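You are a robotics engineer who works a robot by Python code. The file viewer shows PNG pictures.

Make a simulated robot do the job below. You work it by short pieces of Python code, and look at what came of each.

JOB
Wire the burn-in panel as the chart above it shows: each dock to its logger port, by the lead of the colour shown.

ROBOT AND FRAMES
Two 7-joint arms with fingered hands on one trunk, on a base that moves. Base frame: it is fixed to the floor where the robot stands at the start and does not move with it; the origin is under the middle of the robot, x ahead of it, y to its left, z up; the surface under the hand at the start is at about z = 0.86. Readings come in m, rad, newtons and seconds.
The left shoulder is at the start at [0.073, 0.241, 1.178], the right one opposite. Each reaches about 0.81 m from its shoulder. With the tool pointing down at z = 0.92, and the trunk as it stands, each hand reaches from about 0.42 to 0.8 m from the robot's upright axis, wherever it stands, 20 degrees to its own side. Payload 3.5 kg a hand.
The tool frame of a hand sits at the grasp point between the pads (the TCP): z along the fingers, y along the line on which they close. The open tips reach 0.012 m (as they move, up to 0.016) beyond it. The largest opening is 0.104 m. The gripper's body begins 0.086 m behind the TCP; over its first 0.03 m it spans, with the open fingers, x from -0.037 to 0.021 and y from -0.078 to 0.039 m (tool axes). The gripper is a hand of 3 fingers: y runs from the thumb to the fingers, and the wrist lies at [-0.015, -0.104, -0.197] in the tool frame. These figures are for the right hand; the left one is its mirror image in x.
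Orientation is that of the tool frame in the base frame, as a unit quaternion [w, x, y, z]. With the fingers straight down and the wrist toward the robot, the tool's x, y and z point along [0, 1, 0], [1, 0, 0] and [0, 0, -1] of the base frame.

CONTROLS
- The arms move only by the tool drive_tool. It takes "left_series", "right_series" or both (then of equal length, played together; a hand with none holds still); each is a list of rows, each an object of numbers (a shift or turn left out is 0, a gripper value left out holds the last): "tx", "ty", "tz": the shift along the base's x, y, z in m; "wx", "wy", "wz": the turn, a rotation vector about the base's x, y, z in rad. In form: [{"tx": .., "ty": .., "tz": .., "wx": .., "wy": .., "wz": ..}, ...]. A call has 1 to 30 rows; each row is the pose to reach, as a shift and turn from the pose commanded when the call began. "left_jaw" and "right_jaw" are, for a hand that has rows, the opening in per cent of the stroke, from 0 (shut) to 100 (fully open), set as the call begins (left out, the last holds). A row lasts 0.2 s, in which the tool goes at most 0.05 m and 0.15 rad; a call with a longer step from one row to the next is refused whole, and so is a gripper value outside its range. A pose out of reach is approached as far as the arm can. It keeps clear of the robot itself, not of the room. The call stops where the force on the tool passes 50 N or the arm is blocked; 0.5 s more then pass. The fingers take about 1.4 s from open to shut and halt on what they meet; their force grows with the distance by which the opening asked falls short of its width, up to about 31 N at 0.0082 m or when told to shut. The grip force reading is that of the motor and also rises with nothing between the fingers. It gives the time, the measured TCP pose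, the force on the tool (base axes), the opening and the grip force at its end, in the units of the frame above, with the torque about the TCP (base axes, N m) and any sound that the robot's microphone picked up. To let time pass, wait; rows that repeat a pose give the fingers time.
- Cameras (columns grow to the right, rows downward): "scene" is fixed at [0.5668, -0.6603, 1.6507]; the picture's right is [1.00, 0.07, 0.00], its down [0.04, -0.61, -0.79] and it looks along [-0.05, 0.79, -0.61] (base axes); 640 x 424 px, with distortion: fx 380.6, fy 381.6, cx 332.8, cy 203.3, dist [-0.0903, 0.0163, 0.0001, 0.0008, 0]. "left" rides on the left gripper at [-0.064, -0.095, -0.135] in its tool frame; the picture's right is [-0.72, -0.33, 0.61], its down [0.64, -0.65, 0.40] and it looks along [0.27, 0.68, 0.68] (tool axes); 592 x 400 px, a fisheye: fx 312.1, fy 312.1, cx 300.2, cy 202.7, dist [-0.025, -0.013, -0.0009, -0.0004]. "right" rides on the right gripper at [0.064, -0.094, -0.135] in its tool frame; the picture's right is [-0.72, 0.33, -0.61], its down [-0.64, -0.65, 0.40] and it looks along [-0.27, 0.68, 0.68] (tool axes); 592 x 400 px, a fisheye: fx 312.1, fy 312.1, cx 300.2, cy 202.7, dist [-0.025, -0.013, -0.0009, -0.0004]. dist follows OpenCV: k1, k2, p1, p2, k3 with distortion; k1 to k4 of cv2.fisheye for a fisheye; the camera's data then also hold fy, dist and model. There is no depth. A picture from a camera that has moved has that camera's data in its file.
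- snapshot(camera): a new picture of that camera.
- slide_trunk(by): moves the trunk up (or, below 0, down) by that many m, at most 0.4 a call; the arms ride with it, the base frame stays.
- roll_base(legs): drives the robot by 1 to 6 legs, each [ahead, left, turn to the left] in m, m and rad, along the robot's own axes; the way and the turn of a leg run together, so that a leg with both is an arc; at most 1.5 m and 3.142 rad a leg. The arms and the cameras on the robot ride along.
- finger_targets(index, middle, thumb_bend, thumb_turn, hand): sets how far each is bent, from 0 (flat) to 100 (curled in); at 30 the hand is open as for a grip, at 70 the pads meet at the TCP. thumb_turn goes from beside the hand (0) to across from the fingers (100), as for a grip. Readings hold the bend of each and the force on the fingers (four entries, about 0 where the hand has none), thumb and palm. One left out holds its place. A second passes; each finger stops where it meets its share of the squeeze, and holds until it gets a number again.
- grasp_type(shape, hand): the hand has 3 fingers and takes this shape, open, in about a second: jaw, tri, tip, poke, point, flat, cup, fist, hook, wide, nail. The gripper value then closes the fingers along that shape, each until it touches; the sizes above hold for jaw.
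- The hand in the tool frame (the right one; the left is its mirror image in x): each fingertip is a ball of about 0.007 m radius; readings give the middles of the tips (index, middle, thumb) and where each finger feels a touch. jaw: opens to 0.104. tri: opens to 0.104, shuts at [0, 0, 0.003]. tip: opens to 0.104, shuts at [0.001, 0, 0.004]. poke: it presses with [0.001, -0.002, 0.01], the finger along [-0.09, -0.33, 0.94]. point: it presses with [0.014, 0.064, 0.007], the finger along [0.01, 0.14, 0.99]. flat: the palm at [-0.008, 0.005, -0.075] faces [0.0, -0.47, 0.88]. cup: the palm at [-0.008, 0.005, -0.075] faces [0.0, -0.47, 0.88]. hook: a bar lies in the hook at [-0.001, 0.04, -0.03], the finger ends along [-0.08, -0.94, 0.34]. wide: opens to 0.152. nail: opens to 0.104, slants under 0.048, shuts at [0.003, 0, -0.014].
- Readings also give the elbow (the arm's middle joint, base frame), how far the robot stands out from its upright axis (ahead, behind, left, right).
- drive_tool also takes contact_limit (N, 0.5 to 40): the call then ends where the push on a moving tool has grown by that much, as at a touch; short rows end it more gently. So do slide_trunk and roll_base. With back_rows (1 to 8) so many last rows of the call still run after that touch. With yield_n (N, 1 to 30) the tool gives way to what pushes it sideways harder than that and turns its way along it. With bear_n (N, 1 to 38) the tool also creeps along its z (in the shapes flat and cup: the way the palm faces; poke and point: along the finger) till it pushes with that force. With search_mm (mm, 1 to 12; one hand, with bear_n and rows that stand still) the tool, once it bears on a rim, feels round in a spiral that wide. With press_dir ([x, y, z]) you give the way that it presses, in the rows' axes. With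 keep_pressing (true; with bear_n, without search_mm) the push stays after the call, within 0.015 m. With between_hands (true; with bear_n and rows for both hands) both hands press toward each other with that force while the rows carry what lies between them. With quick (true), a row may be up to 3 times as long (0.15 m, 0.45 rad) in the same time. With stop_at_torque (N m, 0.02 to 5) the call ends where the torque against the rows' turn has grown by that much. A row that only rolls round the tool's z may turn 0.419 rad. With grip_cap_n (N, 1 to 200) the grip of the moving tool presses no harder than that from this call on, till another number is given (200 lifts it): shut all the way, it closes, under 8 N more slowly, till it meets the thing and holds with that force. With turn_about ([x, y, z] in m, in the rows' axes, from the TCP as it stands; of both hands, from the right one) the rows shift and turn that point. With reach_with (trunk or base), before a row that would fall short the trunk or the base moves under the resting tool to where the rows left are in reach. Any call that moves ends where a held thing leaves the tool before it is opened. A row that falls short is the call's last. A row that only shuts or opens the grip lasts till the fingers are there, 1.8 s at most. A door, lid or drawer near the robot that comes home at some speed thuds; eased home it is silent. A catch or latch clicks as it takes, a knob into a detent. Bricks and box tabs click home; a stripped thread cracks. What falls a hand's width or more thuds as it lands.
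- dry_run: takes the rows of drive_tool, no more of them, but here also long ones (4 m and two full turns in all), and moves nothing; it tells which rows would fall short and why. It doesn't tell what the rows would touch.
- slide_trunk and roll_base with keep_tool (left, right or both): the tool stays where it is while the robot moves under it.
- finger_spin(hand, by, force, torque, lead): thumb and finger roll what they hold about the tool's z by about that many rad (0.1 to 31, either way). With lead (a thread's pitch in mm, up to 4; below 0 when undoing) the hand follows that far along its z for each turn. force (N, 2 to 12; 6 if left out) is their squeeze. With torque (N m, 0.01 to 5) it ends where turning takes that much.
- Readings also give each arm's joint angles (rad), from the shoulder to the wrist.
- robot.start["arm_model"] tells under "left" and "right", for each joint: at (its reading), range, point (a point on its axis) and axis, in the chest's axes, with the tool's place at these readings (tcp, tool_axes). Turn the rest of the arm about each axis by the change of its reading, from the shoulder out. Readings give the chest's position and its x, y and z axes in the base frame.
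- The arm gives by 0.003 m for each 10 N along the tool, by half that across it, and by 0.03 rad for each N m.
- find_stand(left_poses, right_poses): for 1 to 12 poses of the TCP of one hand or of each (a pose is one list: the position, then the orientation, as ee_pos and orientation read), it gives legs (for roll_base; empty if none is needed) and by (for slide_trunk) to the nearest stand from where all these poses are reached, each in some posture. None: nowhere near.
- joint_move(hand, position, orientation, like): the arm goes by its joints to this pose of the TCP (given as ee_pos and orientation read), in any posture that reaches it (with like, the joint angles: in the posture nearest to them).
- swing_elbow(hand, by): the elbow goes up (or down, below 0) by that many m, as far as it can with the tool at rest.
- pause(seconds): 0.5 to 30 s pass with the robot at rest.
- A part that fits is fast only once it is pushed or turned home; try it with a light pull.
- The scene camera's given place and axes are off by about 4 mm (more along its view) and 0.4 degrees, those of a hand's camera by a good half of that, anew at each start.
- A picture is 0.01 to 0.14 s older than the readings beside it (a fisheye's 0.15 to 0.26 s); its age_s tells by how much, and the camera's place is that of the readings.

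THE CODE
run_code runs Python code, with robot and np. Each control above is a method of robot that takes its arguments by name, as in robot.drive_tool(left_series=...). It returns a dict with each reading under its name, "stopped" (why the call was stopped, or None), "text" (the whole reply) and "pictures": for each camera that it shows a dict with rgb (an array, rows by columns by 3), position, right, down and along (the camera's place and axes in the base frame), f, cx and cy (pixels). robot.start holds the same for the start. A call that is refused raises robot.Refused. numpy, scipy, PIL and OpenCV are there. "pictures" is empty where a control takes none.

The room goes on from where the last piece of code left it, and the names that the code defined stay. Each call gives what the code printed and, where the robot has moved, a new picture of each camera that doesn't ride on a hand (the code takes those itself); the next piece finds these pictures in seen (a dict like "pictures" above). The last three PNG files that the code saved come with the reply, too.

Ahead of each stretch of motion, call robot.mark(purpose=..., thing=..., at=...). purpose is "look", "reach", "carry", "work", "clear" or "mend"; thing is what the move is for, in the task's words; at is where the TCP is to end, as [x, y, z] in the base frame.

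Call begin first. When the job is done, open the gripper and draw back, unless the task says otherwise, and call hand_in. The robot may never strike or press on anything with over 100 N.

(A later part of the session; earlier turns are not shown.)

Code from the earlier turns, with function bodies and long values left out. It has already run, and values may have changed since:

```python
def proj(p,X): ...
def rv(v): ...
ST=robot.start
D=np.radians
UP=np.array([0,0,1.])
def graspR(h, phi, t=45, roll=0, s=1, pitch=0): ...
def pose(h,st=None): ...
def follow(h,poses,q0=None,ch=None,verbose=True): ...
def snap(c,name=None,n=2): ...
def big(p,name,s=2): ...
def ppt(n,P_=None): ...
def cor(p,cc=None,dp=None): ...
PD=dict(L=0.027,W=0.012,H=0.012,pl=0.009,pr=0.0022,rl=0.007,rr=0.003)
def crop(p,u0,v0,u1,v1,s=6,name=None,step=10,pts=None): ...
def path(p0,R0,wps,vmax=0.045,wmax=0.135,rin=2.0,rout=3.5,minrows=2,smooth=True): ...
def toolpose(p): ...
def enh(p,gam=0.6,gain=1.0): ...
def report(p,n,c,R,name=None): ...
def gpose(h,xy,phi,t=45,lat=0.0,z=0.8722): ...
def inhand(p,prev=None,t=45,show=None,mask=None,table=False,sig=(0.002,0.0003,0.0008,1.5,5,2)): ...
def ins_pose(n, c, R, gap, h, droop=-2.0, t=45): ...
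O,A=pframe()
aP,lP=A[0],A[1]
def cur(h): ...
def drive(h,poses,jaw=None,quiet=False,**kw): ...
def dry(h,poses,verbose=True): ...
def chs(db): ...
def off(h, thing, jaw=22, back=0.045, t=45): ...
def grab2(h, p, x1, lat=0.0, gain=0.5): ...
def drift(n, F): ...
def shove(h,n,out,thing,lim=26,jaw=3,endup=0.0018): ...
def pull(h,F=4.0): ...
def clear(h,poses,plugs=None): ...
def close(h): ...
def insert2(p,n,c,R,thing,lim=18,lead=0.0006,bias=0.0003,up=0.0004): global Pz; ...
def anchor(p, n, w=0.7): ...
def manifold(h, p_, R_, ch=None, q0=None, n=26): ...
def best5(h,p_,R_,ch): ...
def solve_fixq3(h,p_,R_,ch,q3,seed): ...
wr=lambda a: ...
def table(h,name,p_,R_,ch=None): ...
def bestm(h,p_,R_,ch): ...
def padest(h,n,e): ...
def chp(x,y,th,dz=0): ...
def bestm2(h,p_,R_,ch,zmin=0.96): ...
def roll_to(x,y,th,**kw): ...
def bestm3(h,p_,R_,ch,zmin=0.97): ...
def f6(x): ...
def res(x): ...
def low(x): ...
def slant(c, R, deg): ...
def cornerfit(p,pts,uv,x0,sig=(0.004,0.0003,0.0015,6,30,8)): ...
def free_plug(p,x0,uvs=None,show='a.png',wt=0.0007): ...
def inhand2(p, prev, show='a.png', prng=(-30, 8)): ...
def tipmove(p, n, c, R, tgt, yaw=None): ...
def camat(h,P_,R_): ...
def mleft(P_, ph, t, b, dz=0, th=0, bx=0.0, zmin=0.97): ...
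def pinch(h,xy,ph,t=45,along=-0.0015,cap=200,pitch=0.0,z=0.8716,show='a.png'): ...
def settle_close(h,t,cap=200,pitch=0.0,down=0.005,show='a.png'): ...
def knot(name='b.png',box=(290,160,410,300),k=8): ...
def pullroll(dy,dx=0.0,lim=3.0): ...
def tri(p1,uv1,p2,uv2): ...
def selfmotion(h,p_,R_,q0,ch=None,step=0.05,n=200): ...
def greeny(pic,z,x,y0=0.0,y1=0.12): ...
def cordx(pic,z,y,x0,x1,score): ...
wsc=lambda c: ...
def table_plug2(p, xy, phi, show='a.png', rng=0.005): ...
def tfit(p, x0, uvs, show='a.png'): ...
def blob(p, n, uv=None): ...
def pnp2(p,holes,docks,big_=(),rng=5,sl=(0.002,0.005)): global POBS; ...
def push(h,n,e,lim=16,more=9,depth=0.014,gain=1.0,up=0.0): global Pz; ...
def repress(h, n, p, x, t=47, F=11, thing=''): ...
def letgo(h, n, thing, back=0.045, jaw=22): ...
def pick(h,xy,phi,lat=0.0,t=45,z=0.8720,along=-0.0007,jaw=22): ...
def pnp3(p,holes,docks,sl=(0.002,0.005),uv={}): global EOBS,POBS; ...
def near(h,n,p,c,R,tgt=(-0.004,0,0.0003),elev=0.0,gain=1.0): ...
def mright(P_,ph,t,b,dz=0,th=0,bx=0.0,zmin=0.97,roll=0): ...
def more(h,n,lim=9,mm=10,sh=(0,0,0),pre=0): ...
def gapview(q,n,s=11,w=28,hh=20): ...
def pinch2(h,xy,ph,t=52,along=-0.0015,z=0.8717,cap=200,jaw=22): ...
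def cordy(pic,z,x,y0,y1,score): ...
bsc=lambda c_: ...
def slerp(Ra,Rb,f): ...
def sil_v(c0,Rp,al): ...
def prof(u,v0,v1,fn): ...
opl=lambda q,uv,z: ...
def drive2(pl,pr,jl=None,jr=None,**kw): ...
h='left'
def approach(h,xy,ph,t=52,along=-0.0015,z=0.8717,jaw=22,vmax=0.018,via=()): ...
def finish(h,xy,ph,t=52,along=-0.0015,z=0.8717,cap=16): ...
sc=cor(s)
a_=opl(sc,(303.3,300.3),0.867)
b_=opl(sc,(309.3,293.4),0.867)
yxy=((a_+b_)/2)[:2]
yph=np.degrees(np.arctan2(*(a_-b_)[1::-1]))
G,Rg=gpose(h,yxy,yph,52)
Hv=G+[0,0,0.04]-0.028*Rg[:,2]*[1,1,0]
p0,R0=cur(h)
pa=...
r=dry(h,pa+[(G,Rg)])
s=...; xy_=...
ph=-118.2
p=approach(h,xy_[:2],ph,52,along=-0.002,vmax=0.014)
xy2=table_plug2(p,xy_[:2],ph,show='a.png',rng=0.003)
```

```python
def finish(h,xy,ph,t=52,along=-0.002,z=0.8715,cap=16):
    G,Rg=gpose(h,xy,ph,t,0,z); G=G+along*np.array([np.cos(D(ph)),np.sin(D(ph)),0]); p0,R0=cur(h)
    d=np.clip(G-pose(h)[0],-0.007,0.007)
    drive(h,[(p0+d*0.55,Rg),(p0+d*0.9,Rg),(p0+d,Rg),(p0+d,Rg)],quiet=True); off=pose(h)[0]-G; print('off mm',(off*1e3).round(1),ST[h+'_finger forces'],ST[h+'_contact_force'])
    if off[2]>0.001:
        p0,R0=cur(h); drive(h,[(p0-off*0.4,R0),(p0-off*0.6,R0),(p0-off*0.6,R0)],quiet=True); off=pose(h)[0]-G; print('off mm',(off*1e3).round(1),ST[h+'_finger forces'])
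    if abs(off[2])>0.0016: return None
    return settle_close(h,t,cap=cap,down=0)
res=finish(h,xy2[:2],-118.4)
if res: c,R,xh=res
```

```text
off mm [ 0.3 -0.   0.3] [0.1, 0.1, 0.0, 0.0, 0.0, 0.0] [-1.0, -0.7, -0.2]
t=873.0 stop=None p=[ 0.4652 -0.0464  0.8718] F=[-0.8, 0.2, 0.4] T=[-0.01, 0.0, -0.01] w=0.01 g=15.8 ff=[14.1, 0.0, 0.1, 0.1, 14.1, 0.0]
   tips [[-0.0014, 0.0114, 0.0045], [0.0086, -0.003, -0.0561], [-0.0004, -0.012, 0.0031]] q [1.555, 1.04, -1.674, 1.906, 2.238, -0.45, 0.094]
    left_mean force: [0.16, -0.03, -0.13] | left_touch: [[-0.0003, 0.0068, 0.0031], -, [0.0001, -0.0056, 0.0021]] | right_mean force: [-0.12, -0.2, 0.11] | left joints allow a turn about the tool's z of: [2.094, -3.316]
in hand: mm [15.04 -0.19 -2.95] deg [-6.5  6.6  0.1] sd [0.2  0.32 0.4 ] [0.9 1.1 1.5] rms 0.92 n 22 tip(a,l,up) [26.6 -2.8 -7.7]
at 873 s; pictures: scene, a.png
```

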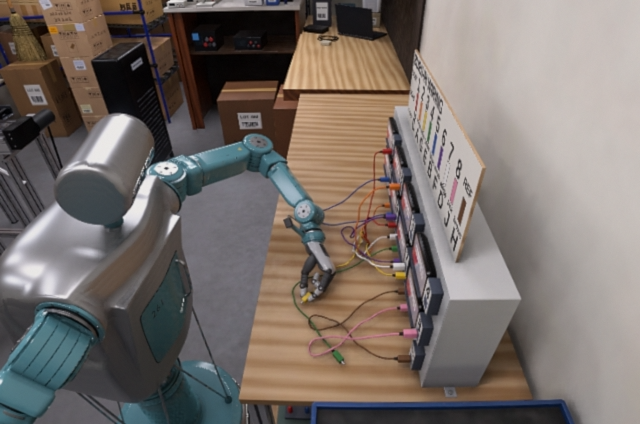

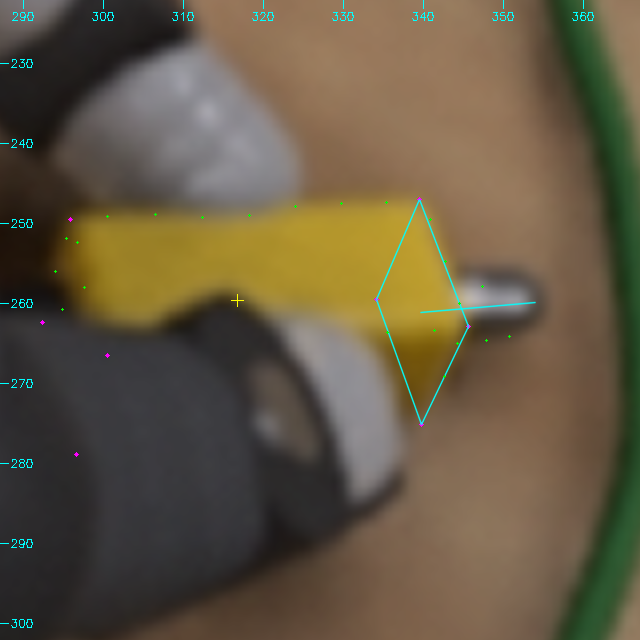

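```python
p0,R0=cur(h); R1=graspR(h,-100,52); P1=np.array([0.515,-0.06,0.935]); P2=np.array([0.525,-0.16,0.985])
pa=path(p0,R0,[(p0+[0.006,0.0,0.02],slerp(R0,R1,0.15)),(P1,R1)],vmax=0.018,rin=2,rout=1)
pb=[(P1+(P2-P1)*i/23,R1) for i in range(1,24)]
r=dry(h,pa+pb)
if 'every row' in r['text']:
    robot.mark(purpose='carry',thing='yellow plug',at=P2.tolist())
    drive(h,pa); r=drive(h,pb,contact_limit=2.8)
    p=snap(h); c,R,xh,_=inhand2(p,xh); s=snap('scene',n=6); crop(s,320,195,420,300,s=10,name='b.png')
```

```text
every row is in reach
t=874.9 stop=None p=[ 0.5161 -0.0601  0.9335] F=[0.2, 0.2, -0.2] T=[0.03, -0.01, 0.02] w=0.0098 g=16.0 ff=[14.1, 0.0, 0.0, 0.1, 14.2, 0.0]
   tips [[-0.0014, 0.0114, 0.0045], [0.0086, -0.002, -0.0593], [-0.0005, -0.011, 0.0019]] q [2.098, 0.948, -2.154, 2.021, 1.4, -0.145, 1.335]
    left_touch: [[-0.0002, 0.0066, 0.0036], -, [-0.0006, -0.0052, 0.0029]] | left joints allow a turn about the tool's z of: [0.0, -2.967]
t=879.7 stop=stopped in row 21 (left hand): the force on the tool changed by as much as was asked; the commanded pose now lies on the row's line, as far along as the tool got p=[ 0.5245 -0.1429  0.976 ] F=[0.9, 2.1, -1.5] T=[0.02, -0.03, 0.03] w=0.0098 g=16.4 ff=[14.4, 0.0, 0.1, 0.0, 14.4, 0.0]
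   tips [[-0.0014, 0.0114, 0.0045], [0.0086, -0.002, -0.0593], [0.0001, -0.0114, 0.0016]] q [1.967, 0.763, -1.836, 1.988, 1.11, -0.389, 1.723]
    left_touch: [[-0.0009, 0.0072, 0.0026], -, [0.0007, -0.0063, 0.0034]] | left joints allow a turn about the tool's z of: [6.283, -2.793] | stopped in row 21 (left hand): the force on the tool changed by as much as was asked; the commanded pose now lies on the row's line, as far along as the tool got
coarse 0.71 [-6.  7.  0.]
in hand: mm [14.55 -0.27 -3.67] deg [-4.2  3.3 -1.6] sd [0.16 0.24 0.3 ] [0.8 1.1 1.4] rms 0.87 n 22 tip(a,l,up) [26.1 -1.9 -6.9]
at 880 s; pictures: scene, a.png, b.png
```

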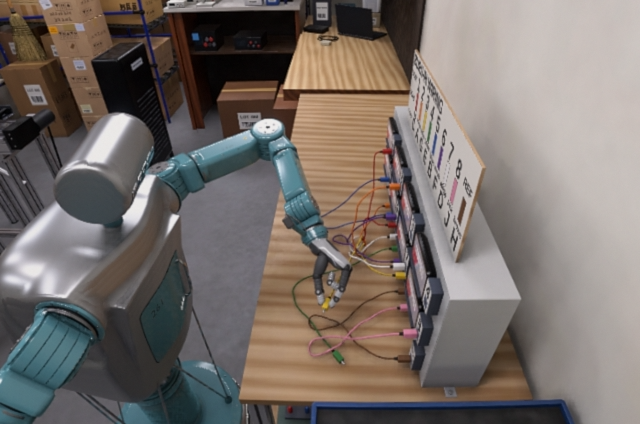

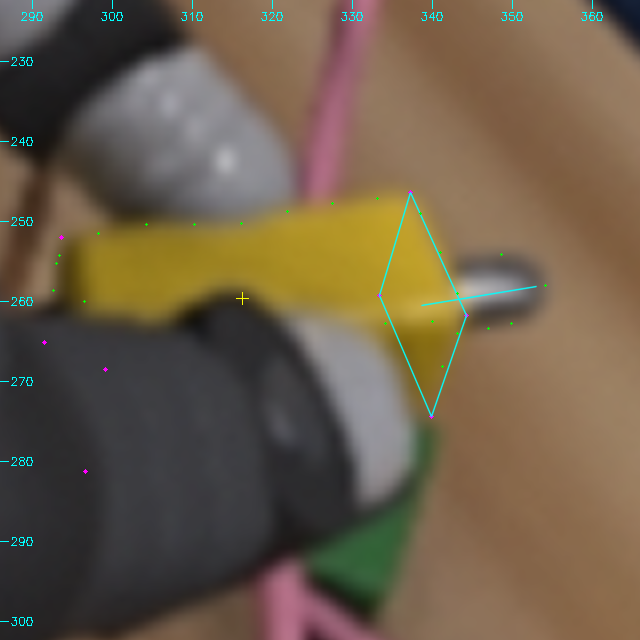

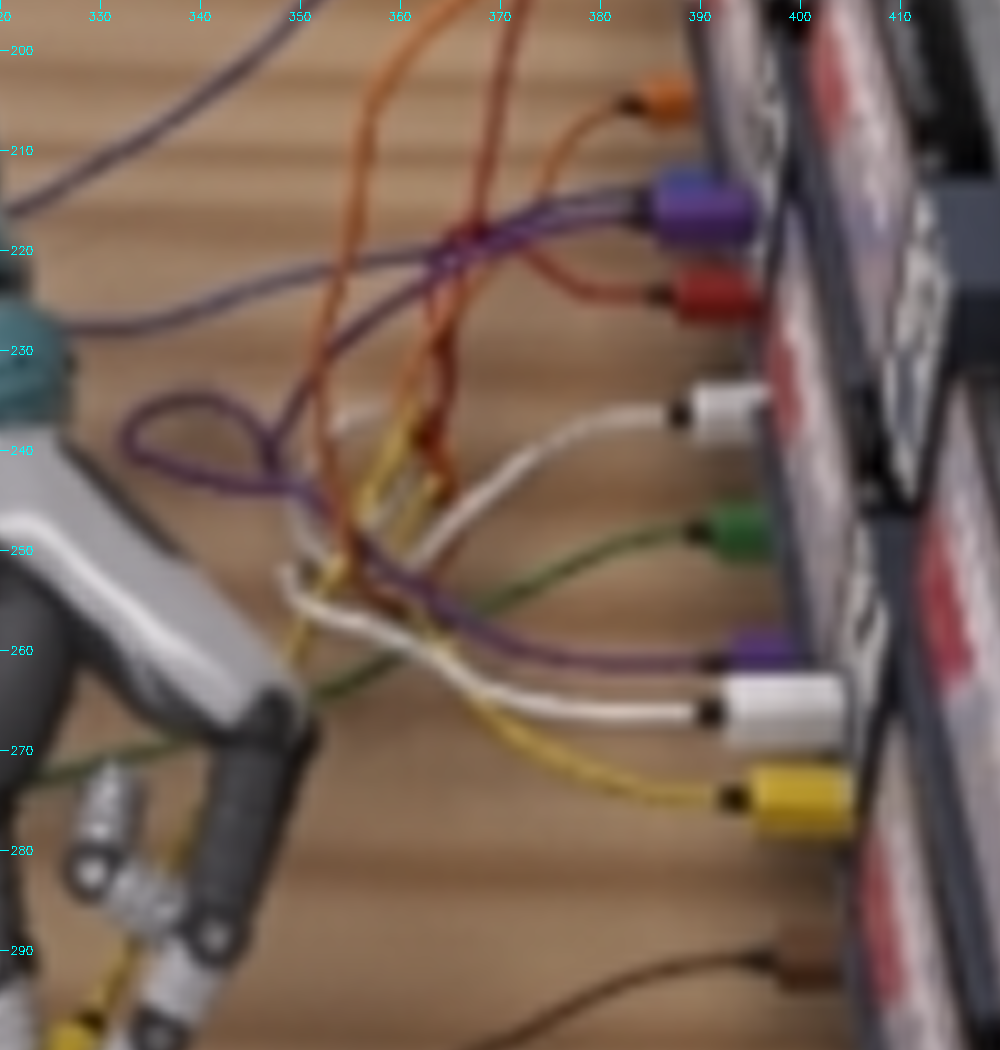

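```python
pr=snap('right',n=8); big(pr,'a.png'); u=proj(cor(pr),np.array([0.6,0.17,0.9])); print(u)
crop(pr,u[0]-45,u[1]-45,u[0]+55,u[1]+45,s=10,name='b.png')
s=snap('scene',n=12); crop(enh(s),338,215,388,270,s=19,name='c.png',step=5)
```

```text
[ -5.5319 194.1913]
at 880 s; pictures: a.png, b.png, c.png
```

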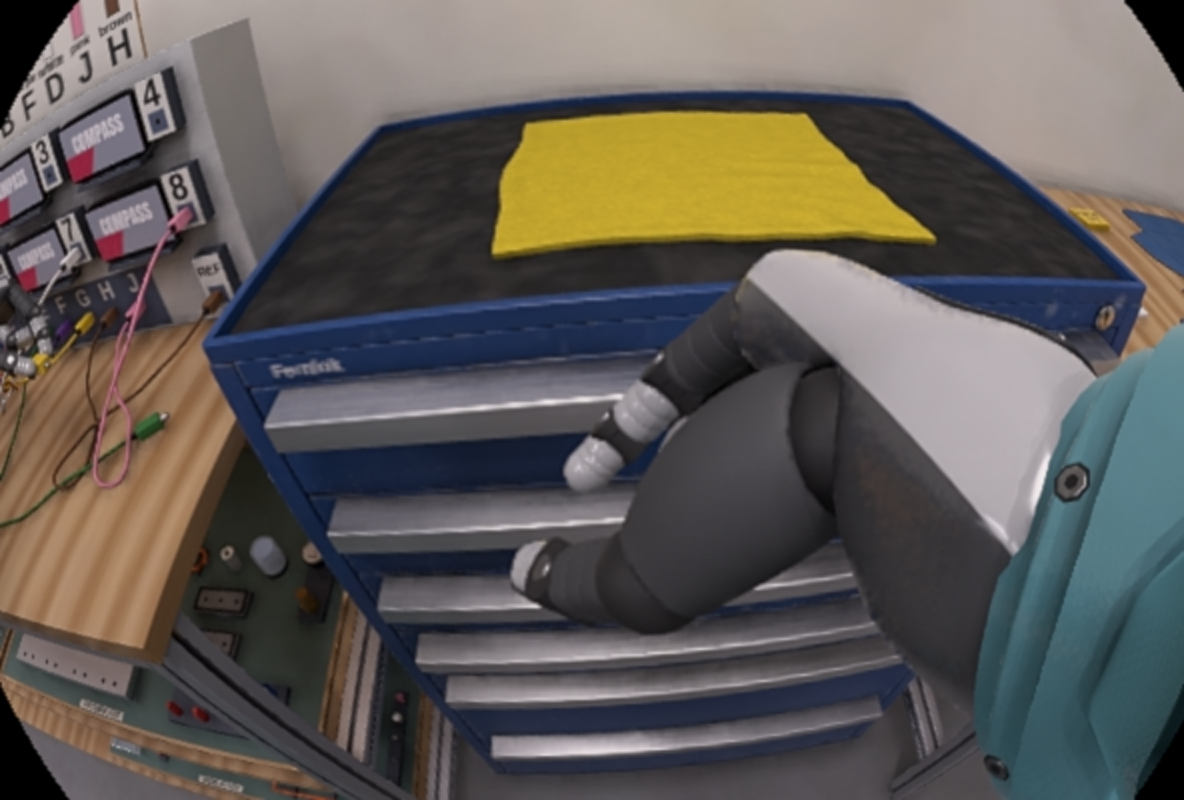

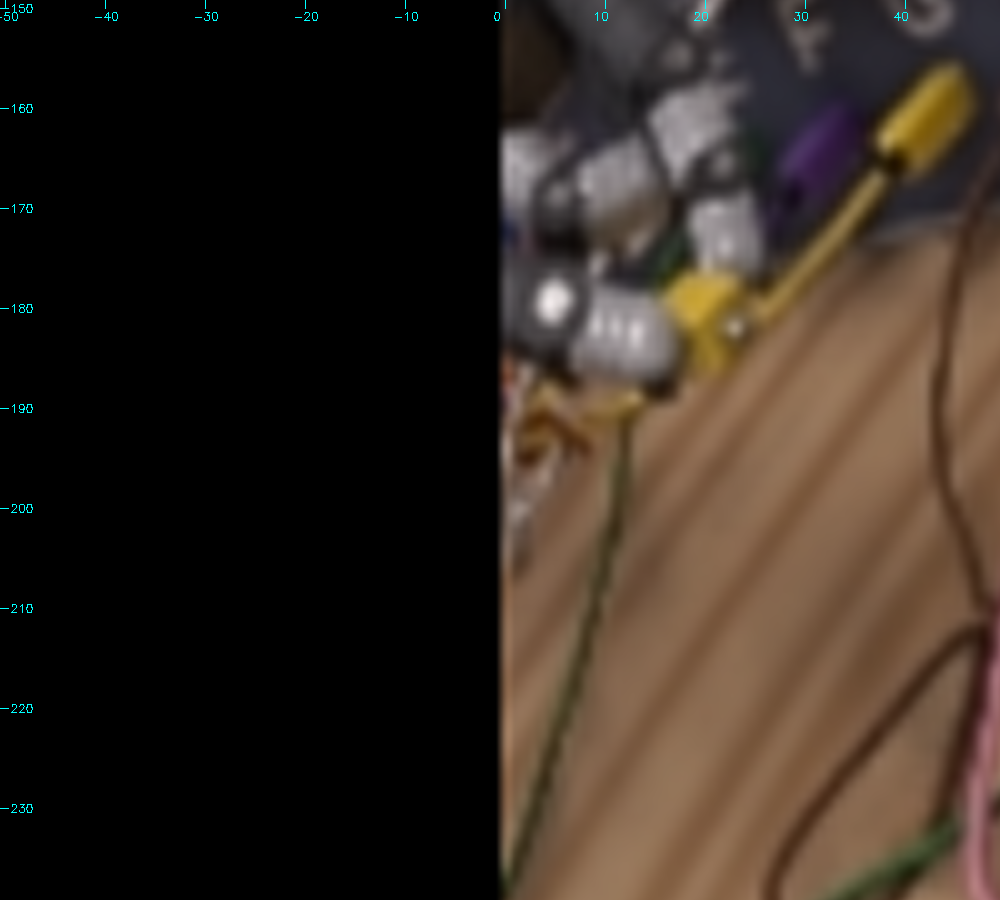

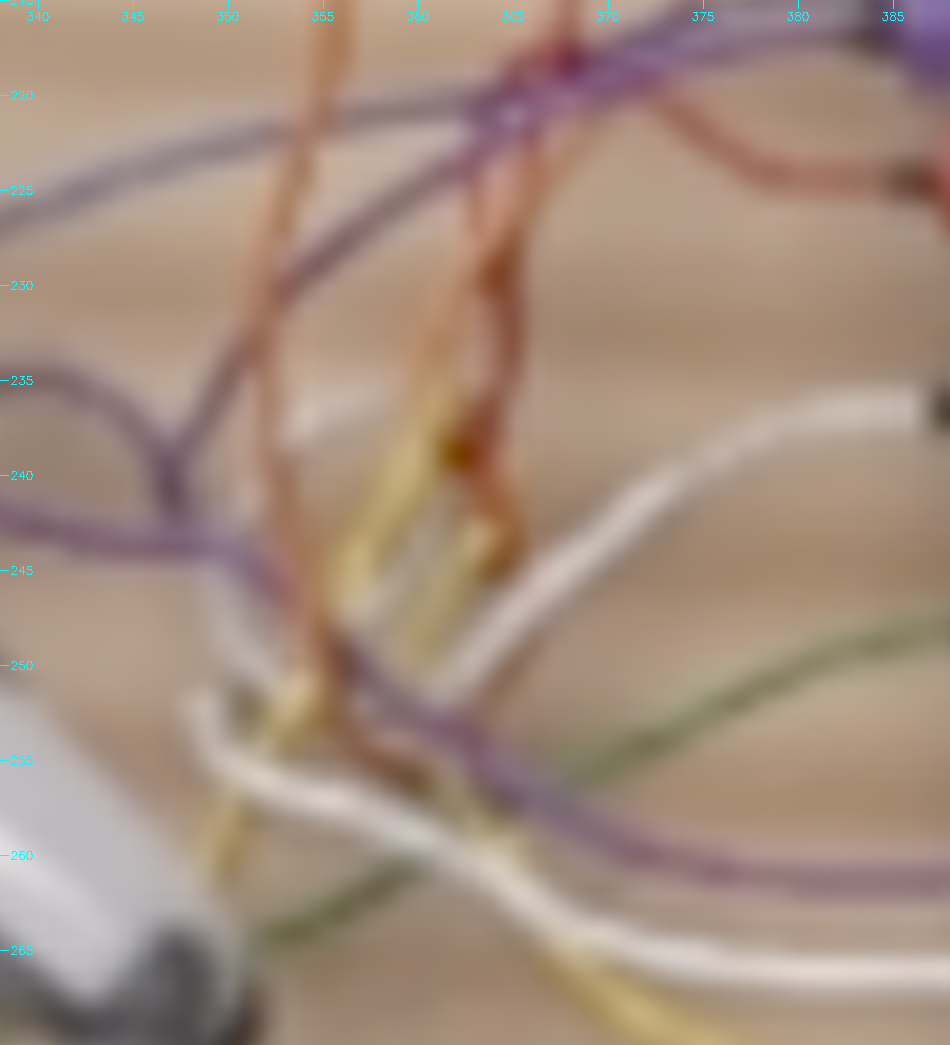

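```python
p0,R0=cur(h); dv=np.array([-0.1,-0.9,0.42]); dv/=np.linalg.norm(dv)
pb=[(p0+dv*0.003*i,R0) for i in range(1,13)]; r=dry(h,pb)
r=drive(h,pb,contact_limit=1.9); print((pose(h)[0]-p0)@dv)
p=snap(h); c,R,xh,_=inhand2(p,xh); s=snap('scene',n=10); crop(enh(s),330,195,410,280,s=12,name='b.png',step=10)
```

```text
every row is in reach
t=881.5 stop=stopped in row 6 (left hand): the force on the tool changed by as much as was asked; the commanded pose now lies on the row's line, as far along as the tool got p=[ 0.5234 -0.1518  0.9804] F=[0.2, 2.1, -0.2] T=[0.0, -0.02, 0.03] w=0.0098 g=16.2 ff=[14.3, 0.0, 0.0, 0.0, 14.5, 0.0]
   tips [[-0.0014, 0.0114, 0.0045], [0.0086, -0.002, -0.0593], [0.0001, -0.0114, 0.0016]] q [1.958, 0.74, -1.812, 1.986, 1.093, -0.417, 1.751]
    left_touch: [[-0.0012, 0.0073, 0.003], -, [-0.0008, -0.0065, 0.0029]] | left joints allow a turn about the tool's z of: [6.283, -2.793] | stopped in row 6 (left hand): the force on the tool changed by as much as was asked; the commanded pose now lies on the row's line, as far along as the tool got
0.009985990990272751
coarse 0.72 [-4.  6. -2.]
in hand: mm [14.16 -0.34 -3.91] deg [-4.8  3.2 -2.9] sd [0.16 0.24 0.3 ] [0.9 1.2 1.4] rms 0.94 n 22 tip(a,l,up) [26.  -2.3 -6.8]
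at 882 s; pictures: scene, a.png, b.png
```

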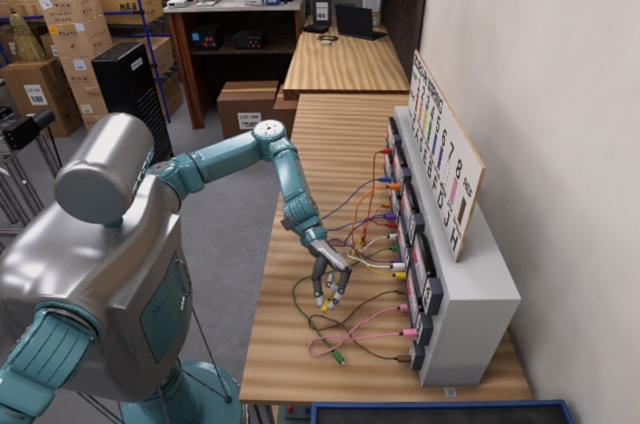

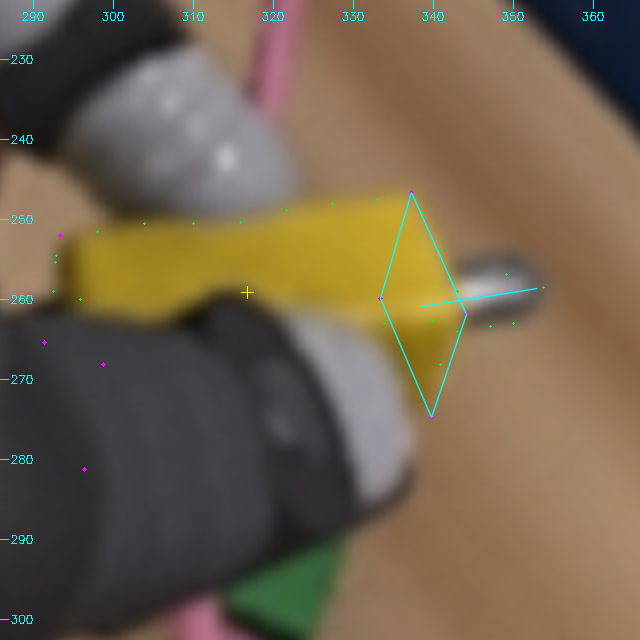

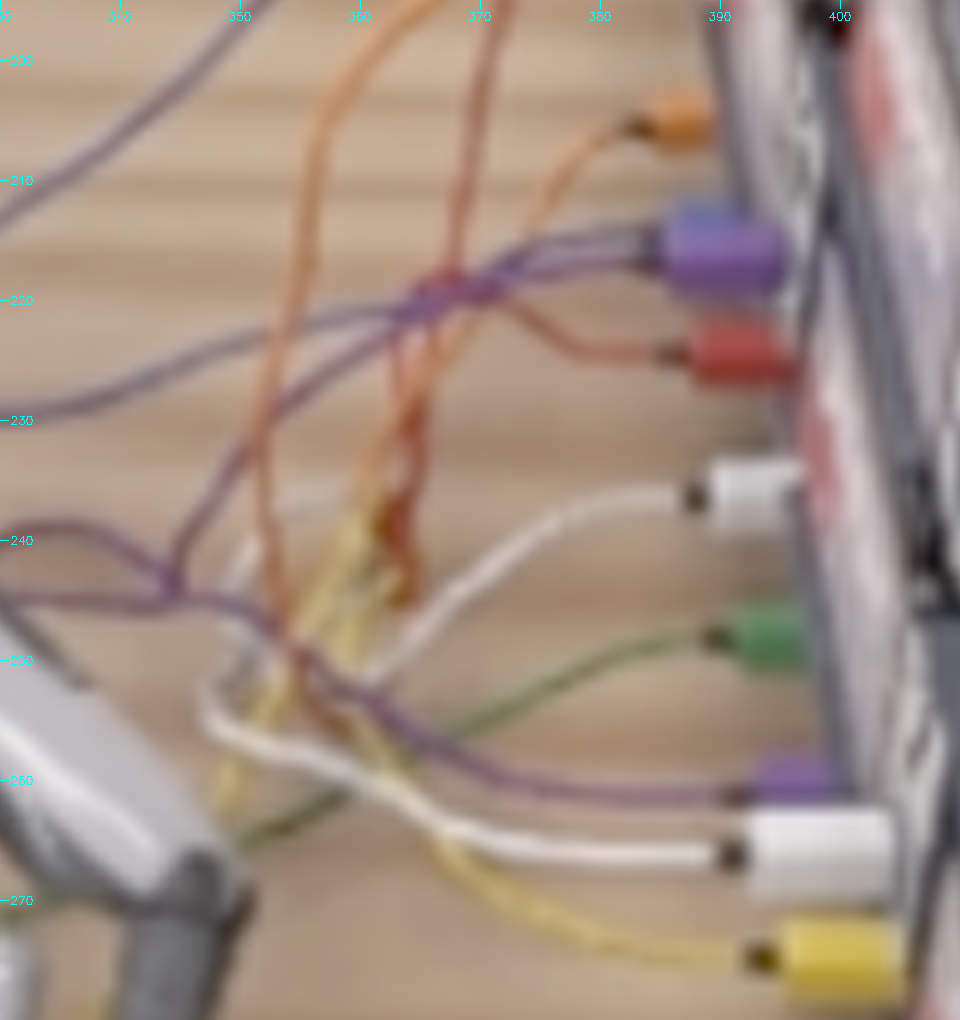

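```python
p0,R0=cur(h); pb=[(p0+dv*0.004*i,R0) for i in range(1,7)]
r=drive(h,pb,contact_limit=2.6); print((pose(h)[0]-p0)@dv)
p=snap(h); c,R,xh,_=inhand2(p,xh); s=snap('scene',n=10); crop(enh(s),320,195,410,280,s=12,name='b.png',step=10)
```

```text
t=883.3 stop=stopped in row 6 (left hand): the force on the tool changed by as much as was asked; the commanded pose now lies on the row's line, as far along as the tool got p=[ 0.5218 -0.1679  0.9877] F=[1.3, 2.4, -0.8] T=[-0.02, -0.02, -0.03] w=0.0097 g=16.0 ff=[14.4, 0.1, 0.1, 0.0, 14.5, 0.0]
   tips [[-0.0014, 0.0114, 0.0045], [0.0086, -0.002, -0.0593], [0.0001, -0.0114, 0.0016]] q [1.95, 0.7, -1.773, 1.977, 1.07, -0.457, 1.792]
    left_touch: [[-0.0008, 0.0072, 0.0038], -, [0.0008, -0.0054, 0.0031]] | left joints allow a turn about the tool's z of: [6.283, -2.793] | stopped in row 6 (left hand): the force on the tool changed by as much as was asked; the commanded pose now lies on the row's line, as far along as the tool got
0.01774797515887555
coarse 0.71 [-5.  3. -3.]
in hand: mm [14.2  -0.38 -3.78] deg [-5.   2.3 -2. ] sd [0.15 0.24 0.3 ] [0.9 1.1 1.5] rms 0.83 n 21 tip(a,l,up) [25.9 -2.1 -6.8]
at 883 s; pictures: scene, a.png, b.png
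```

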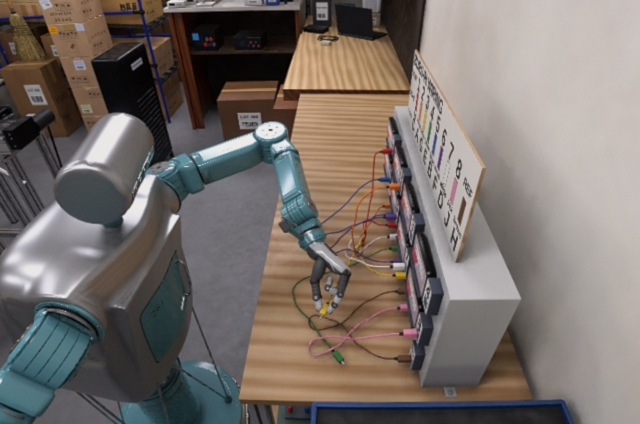

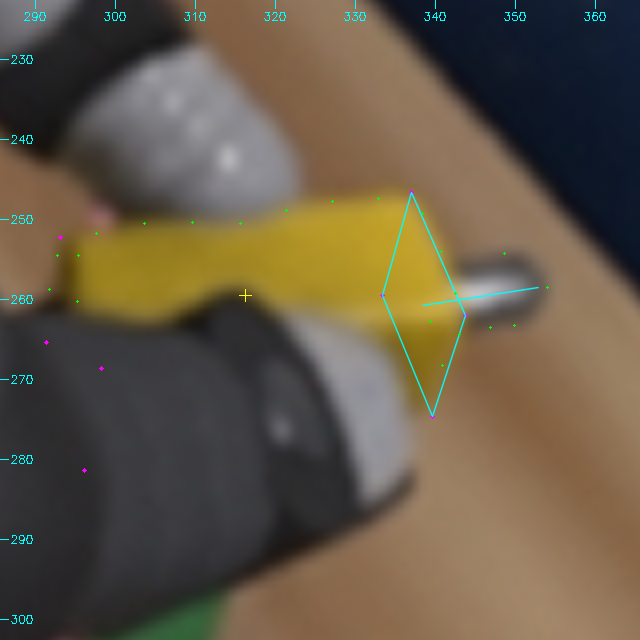

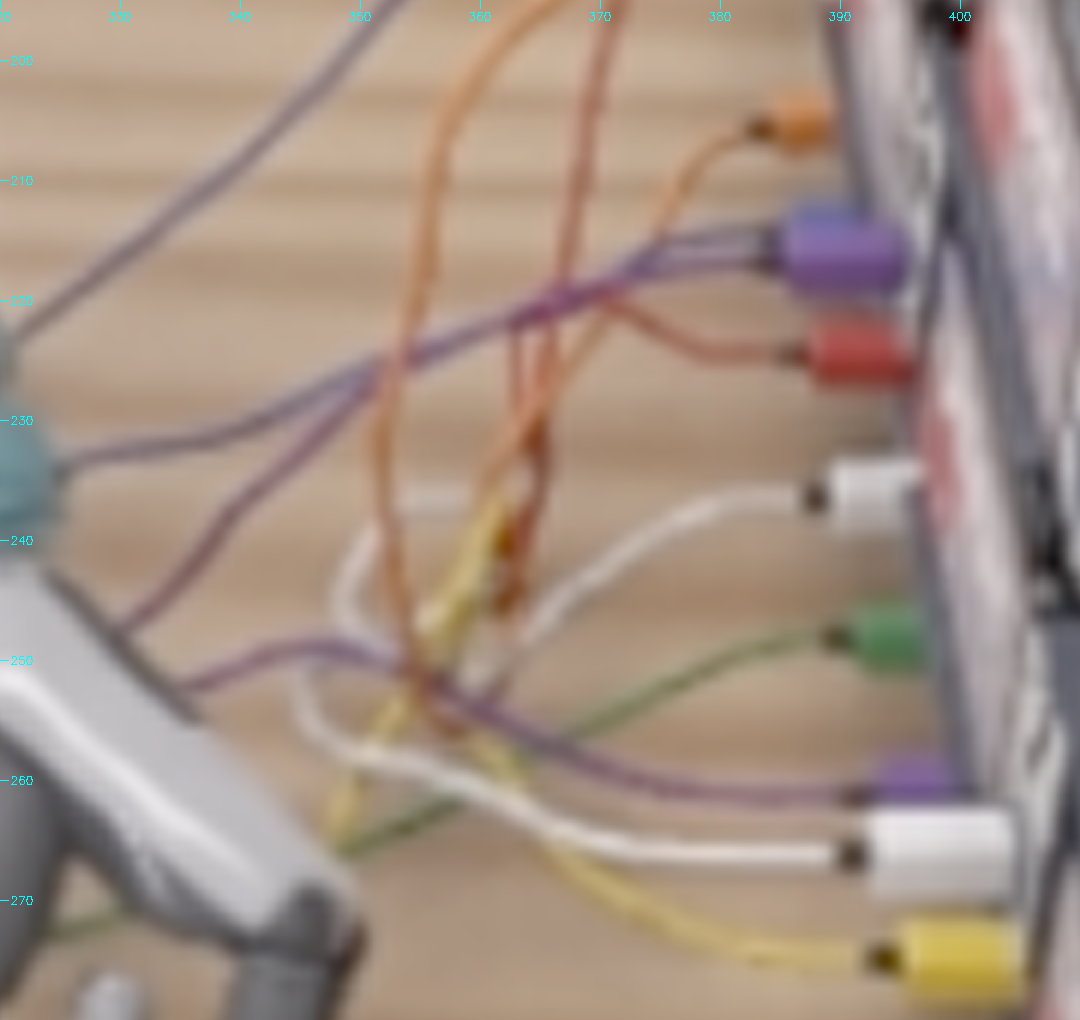

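```python
n='3'; Pi,Ri=ins_pose(n,c,R,0.014,h,droop=-4); p0,R0=cur(h); print(Pi)
via=[(np.array([0.578,-0.115,1.04]),slerp(R0,Ri,0.3)),(np.array([0.622,-0.062,1.088]),slerp(R0,Ri,0.74))]
pa=path(p0,R0,via+[(Pi-0.012*aP+[0,0,0.003],Ri),(Pi,Ri)],vmax=0.02); print(len(pa)); follow(h,pa); r=dry(h,pa+[ins_pose(n,c,R,-0.014,h,droop=-4)])
if 'every row' in r['text']:
    robot.mark(purpose='carry',thing='yellow plug',at=Pi.tolist()); drive(h,pa); print(ST['left_elbow'])
    p=snap(h); c,R,xh,_=inhand2(p,xh); big(p,'b.png'); s=snap('scene',n=4); crop(s,310,180,440,300,s=8,name='c.png')
```

```text
[ 0.66   -0.0461  1.1014]
19
  max err 0.0000 min margin 0.04 end q [ 2.21 -0.05 -1.81  1.04  1.13 -1.95  2.82] elbow [0.368 0.052 1.217]
every row is in reach
t=887.7 stop=None p=[ 0.6583 -0.0455  1.0999] F=[-1.3, 0.6, -1.2] T=[0.01, -0.01, -0.02] w=0.0098 g=15.9 ff=[14.4, 0.1, 0.0, 0.1, 14.1, 0.0]
   tips [[-0.0012, 0.0093, 0.003], [0.0086, -0.002, -0.0593], [-0.0006, -0.0123, 0.003]] q [2.169, -0.038, -1.724, 1.045, 1.033, -1.998, 2.789]
    left_touch: [[-0.001, 0.0064, 0.0036], -, [-0.0012, -0.0061, 0.0031]] | left joints allow a turn about the tool's z of: [2.618, -0.349]
[0.3721, 0.0563, 1.2051]
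coarse 0.74 [ -5. -10.  -2.]
in hand: mm [14.48 -0.34 -3.27] deg [-3.9 -6.3 -1.3] sd [0.14 0.24 0.33] [1.  1.4 1.4] rms 1.03 n 22 tip(a,l,up) [27.  -2.8 -2.1]
at 893 s; pictures: scene, a.png, b.png, c.png
```

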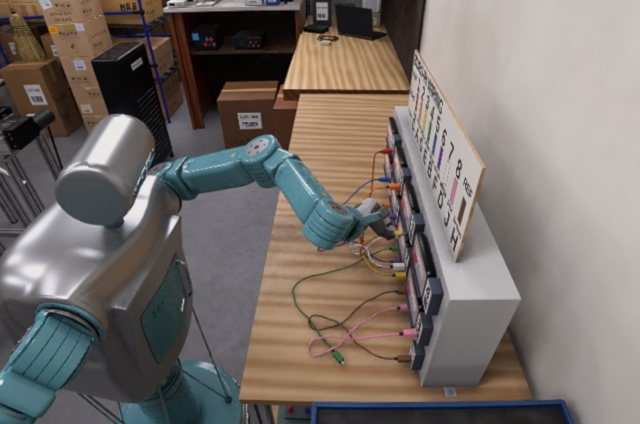

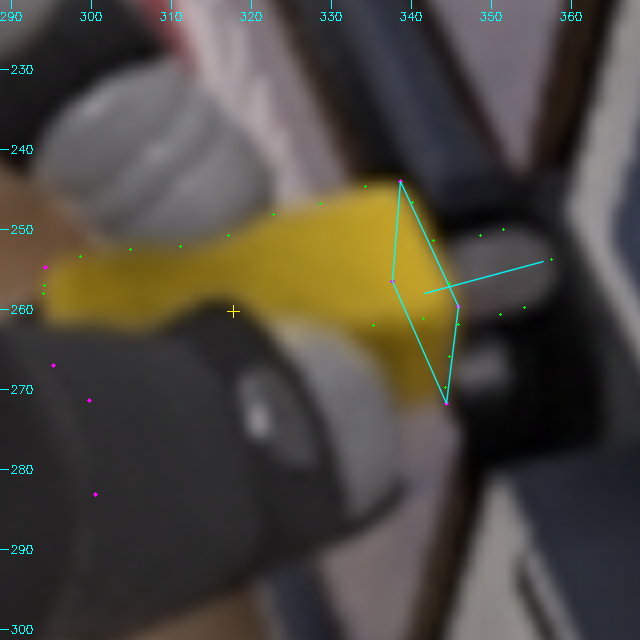

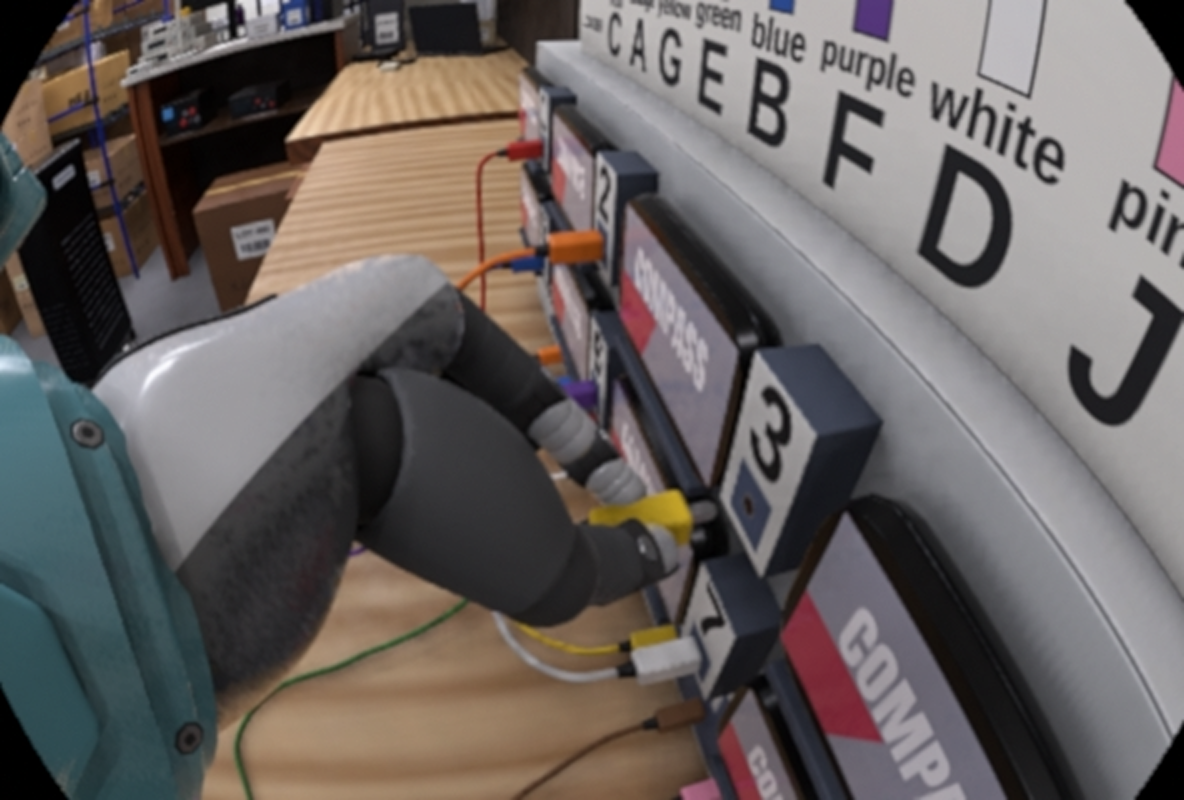

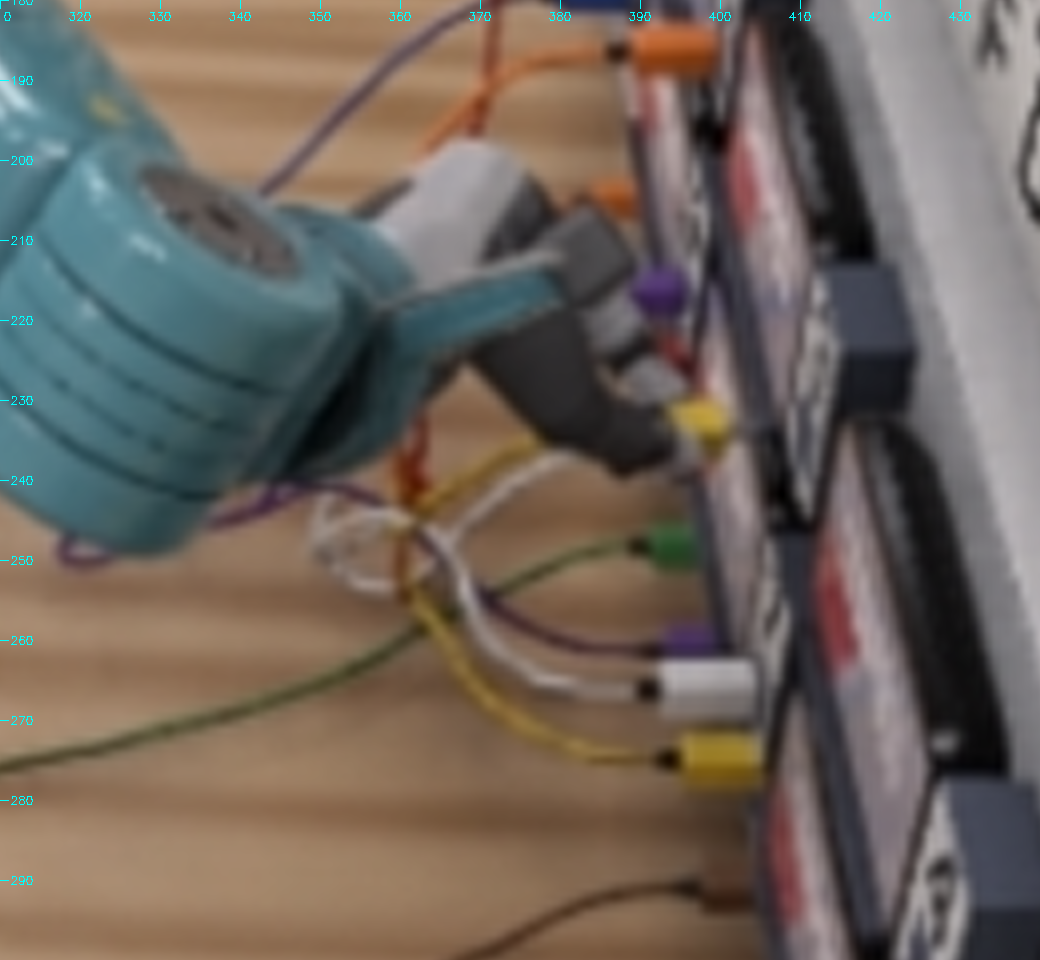

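```python
p=snap(h,n=3); c,R,xh,_=inhand(p,xh,show='b.png',sig=(0.001,0.0003,0.0006,1.5,4,2)); pnp3(p,['3'],['7','3']); e,a,tp,tR=report(p,n,c,R,'a.png')
```

```text
in hand: mm [14.39 -0.37 -3.13] deg [-3.  -7.2 -1.3] sd [0.13 0.24 0.33] [0.9 1.3 1.4] rms 0.97 n 22 tip(a,l,up) [27.  -2.5 -1.6]
pnp L377 [('3', [-2.8, -1.6])] edges 35 rms 0.71 slack [ 0.1  0.5  0.5 -0.9  0.2  2.3]
tip - socket (a,l,up) mm [-12.91  -0.28   3.54] yaw,elev deg [1.4 5.7] | vision tool - reading mm [ 1.6 -0.4  0.6]
at 895 s; pictures: b.png, a.png
```

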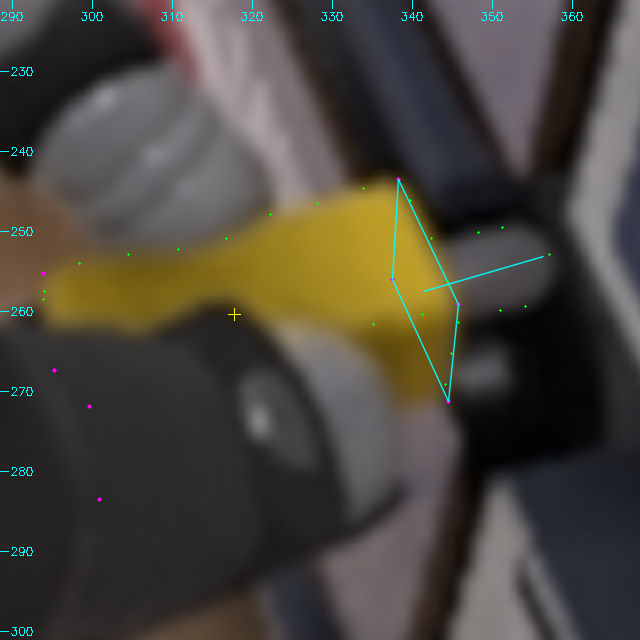

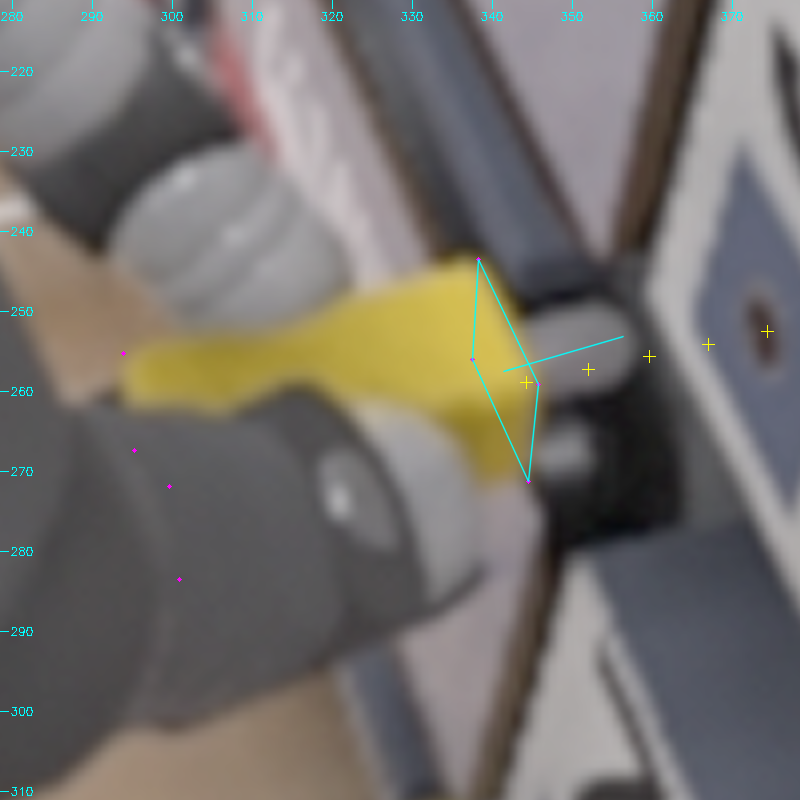

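```python
def near(h,n,p,c,R,tgt=(-0.004,0,0.0003),elev=0.0,gain=1.0,**kw):
    tp,tR=toolpose(cor(p)); p0,R0=cur(h); a=tR@R[:,0]; want=aP*np.cos(D(elev))+UP*np.sin(D(elev)); w=np.cross(a,want)*gain; Rw=rv(w)
    Pa=p0+ppt(n)+np.array(tgt)@A-Rw@tR@(c+R[:,0]*PD['pl'])-tp
    pa=[(p0+(Pa-p0)*f,rv(w*f)@R0) for f in (0.35,0.7,0.92,1)]; r=dry(h,pa+[(Pa+0.022*aP,pa[-1][1])])
    if 'every row' not in r['text']: return None
    drive(h,pa,**kw); return snap(h,n=2)
pnp3(p,[],['7','3']); e,a,tp,tR=report(p,n,c,R)
robot.mark(purpose='work',thing='yellow plug into dock 3',at=(pose(h)[0]+aP*0.022).tolist())
p=near(h,n,p,c,R,tgt=(-0.005,0,0.0003),gain=0.9,jaw=0,grip_cap_n=24)
c,R,xh,_=inhand(p,xh,show='b.png',sig=(0.001,0.0003,0.0006,1.5,4,2)); pnp3(p,[],['7','3']); e,a,tp,tR=report(p,n,c,R,'a.png')
```

```text
pnp L377 [] edges 36 rms 0.55 slack [ 0.2  0.5  0.7 -1.2  0.1  2.5]
tip - socket (a,l,up) mm [-12.81  -0.2    3.35] yaw,elev deg [1.4 5.7] | vision tool - reading mm [ 1.7 -0.3  0.4]
every row is in reach
t=895.7 stop=None p=[ 0.6679 -0.0452  1.0998] F=[-0.6, -0.4, -0.9] T=[0.03, 0.01, 0.0] w=0.0092 g=23.8 ff=[21.8, 0.1, 0.1, 0.0, 21.2, 0.1]
   tips [[-0.0012, 0.0093, 0.003], [0.0086, -0.002, -0.0593], [-0.0004, -0.0108, 0.0022]] q [2.166, -0.075, -1.717, 0.915, 1.052, -1.969, 2.653]
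    left_touch: [[-0.0018, 0.0051, 0.0022], -, [-0.0018, -0.007, 0.0027]] | left joints allow a turn about the tool's z of: [2.443, -0.349]
in hand: mm [14.48 -0.48 -3.42] deg [-2.8 -7.6 -1.6] sd [0.13 0.24 0.32] [0.9 1.3 1.4] rms 0.89 n 22 tip(a,l,up) [26.8 -2.6 -1.1]
pnp L378 [] edges 36 rms 0.60 slack [ 0.3 -1.   0.2 -0.5  0.1 -0.4]
tip - socket (a,l,up) mm [-5.16 -0.33  0.58] yaw,elev deg [0.4 1.2] | vision tool - reading mm [ 0.1  0.5 -0.5]
at 898 s; pictures: scene, b.png, a.png
```

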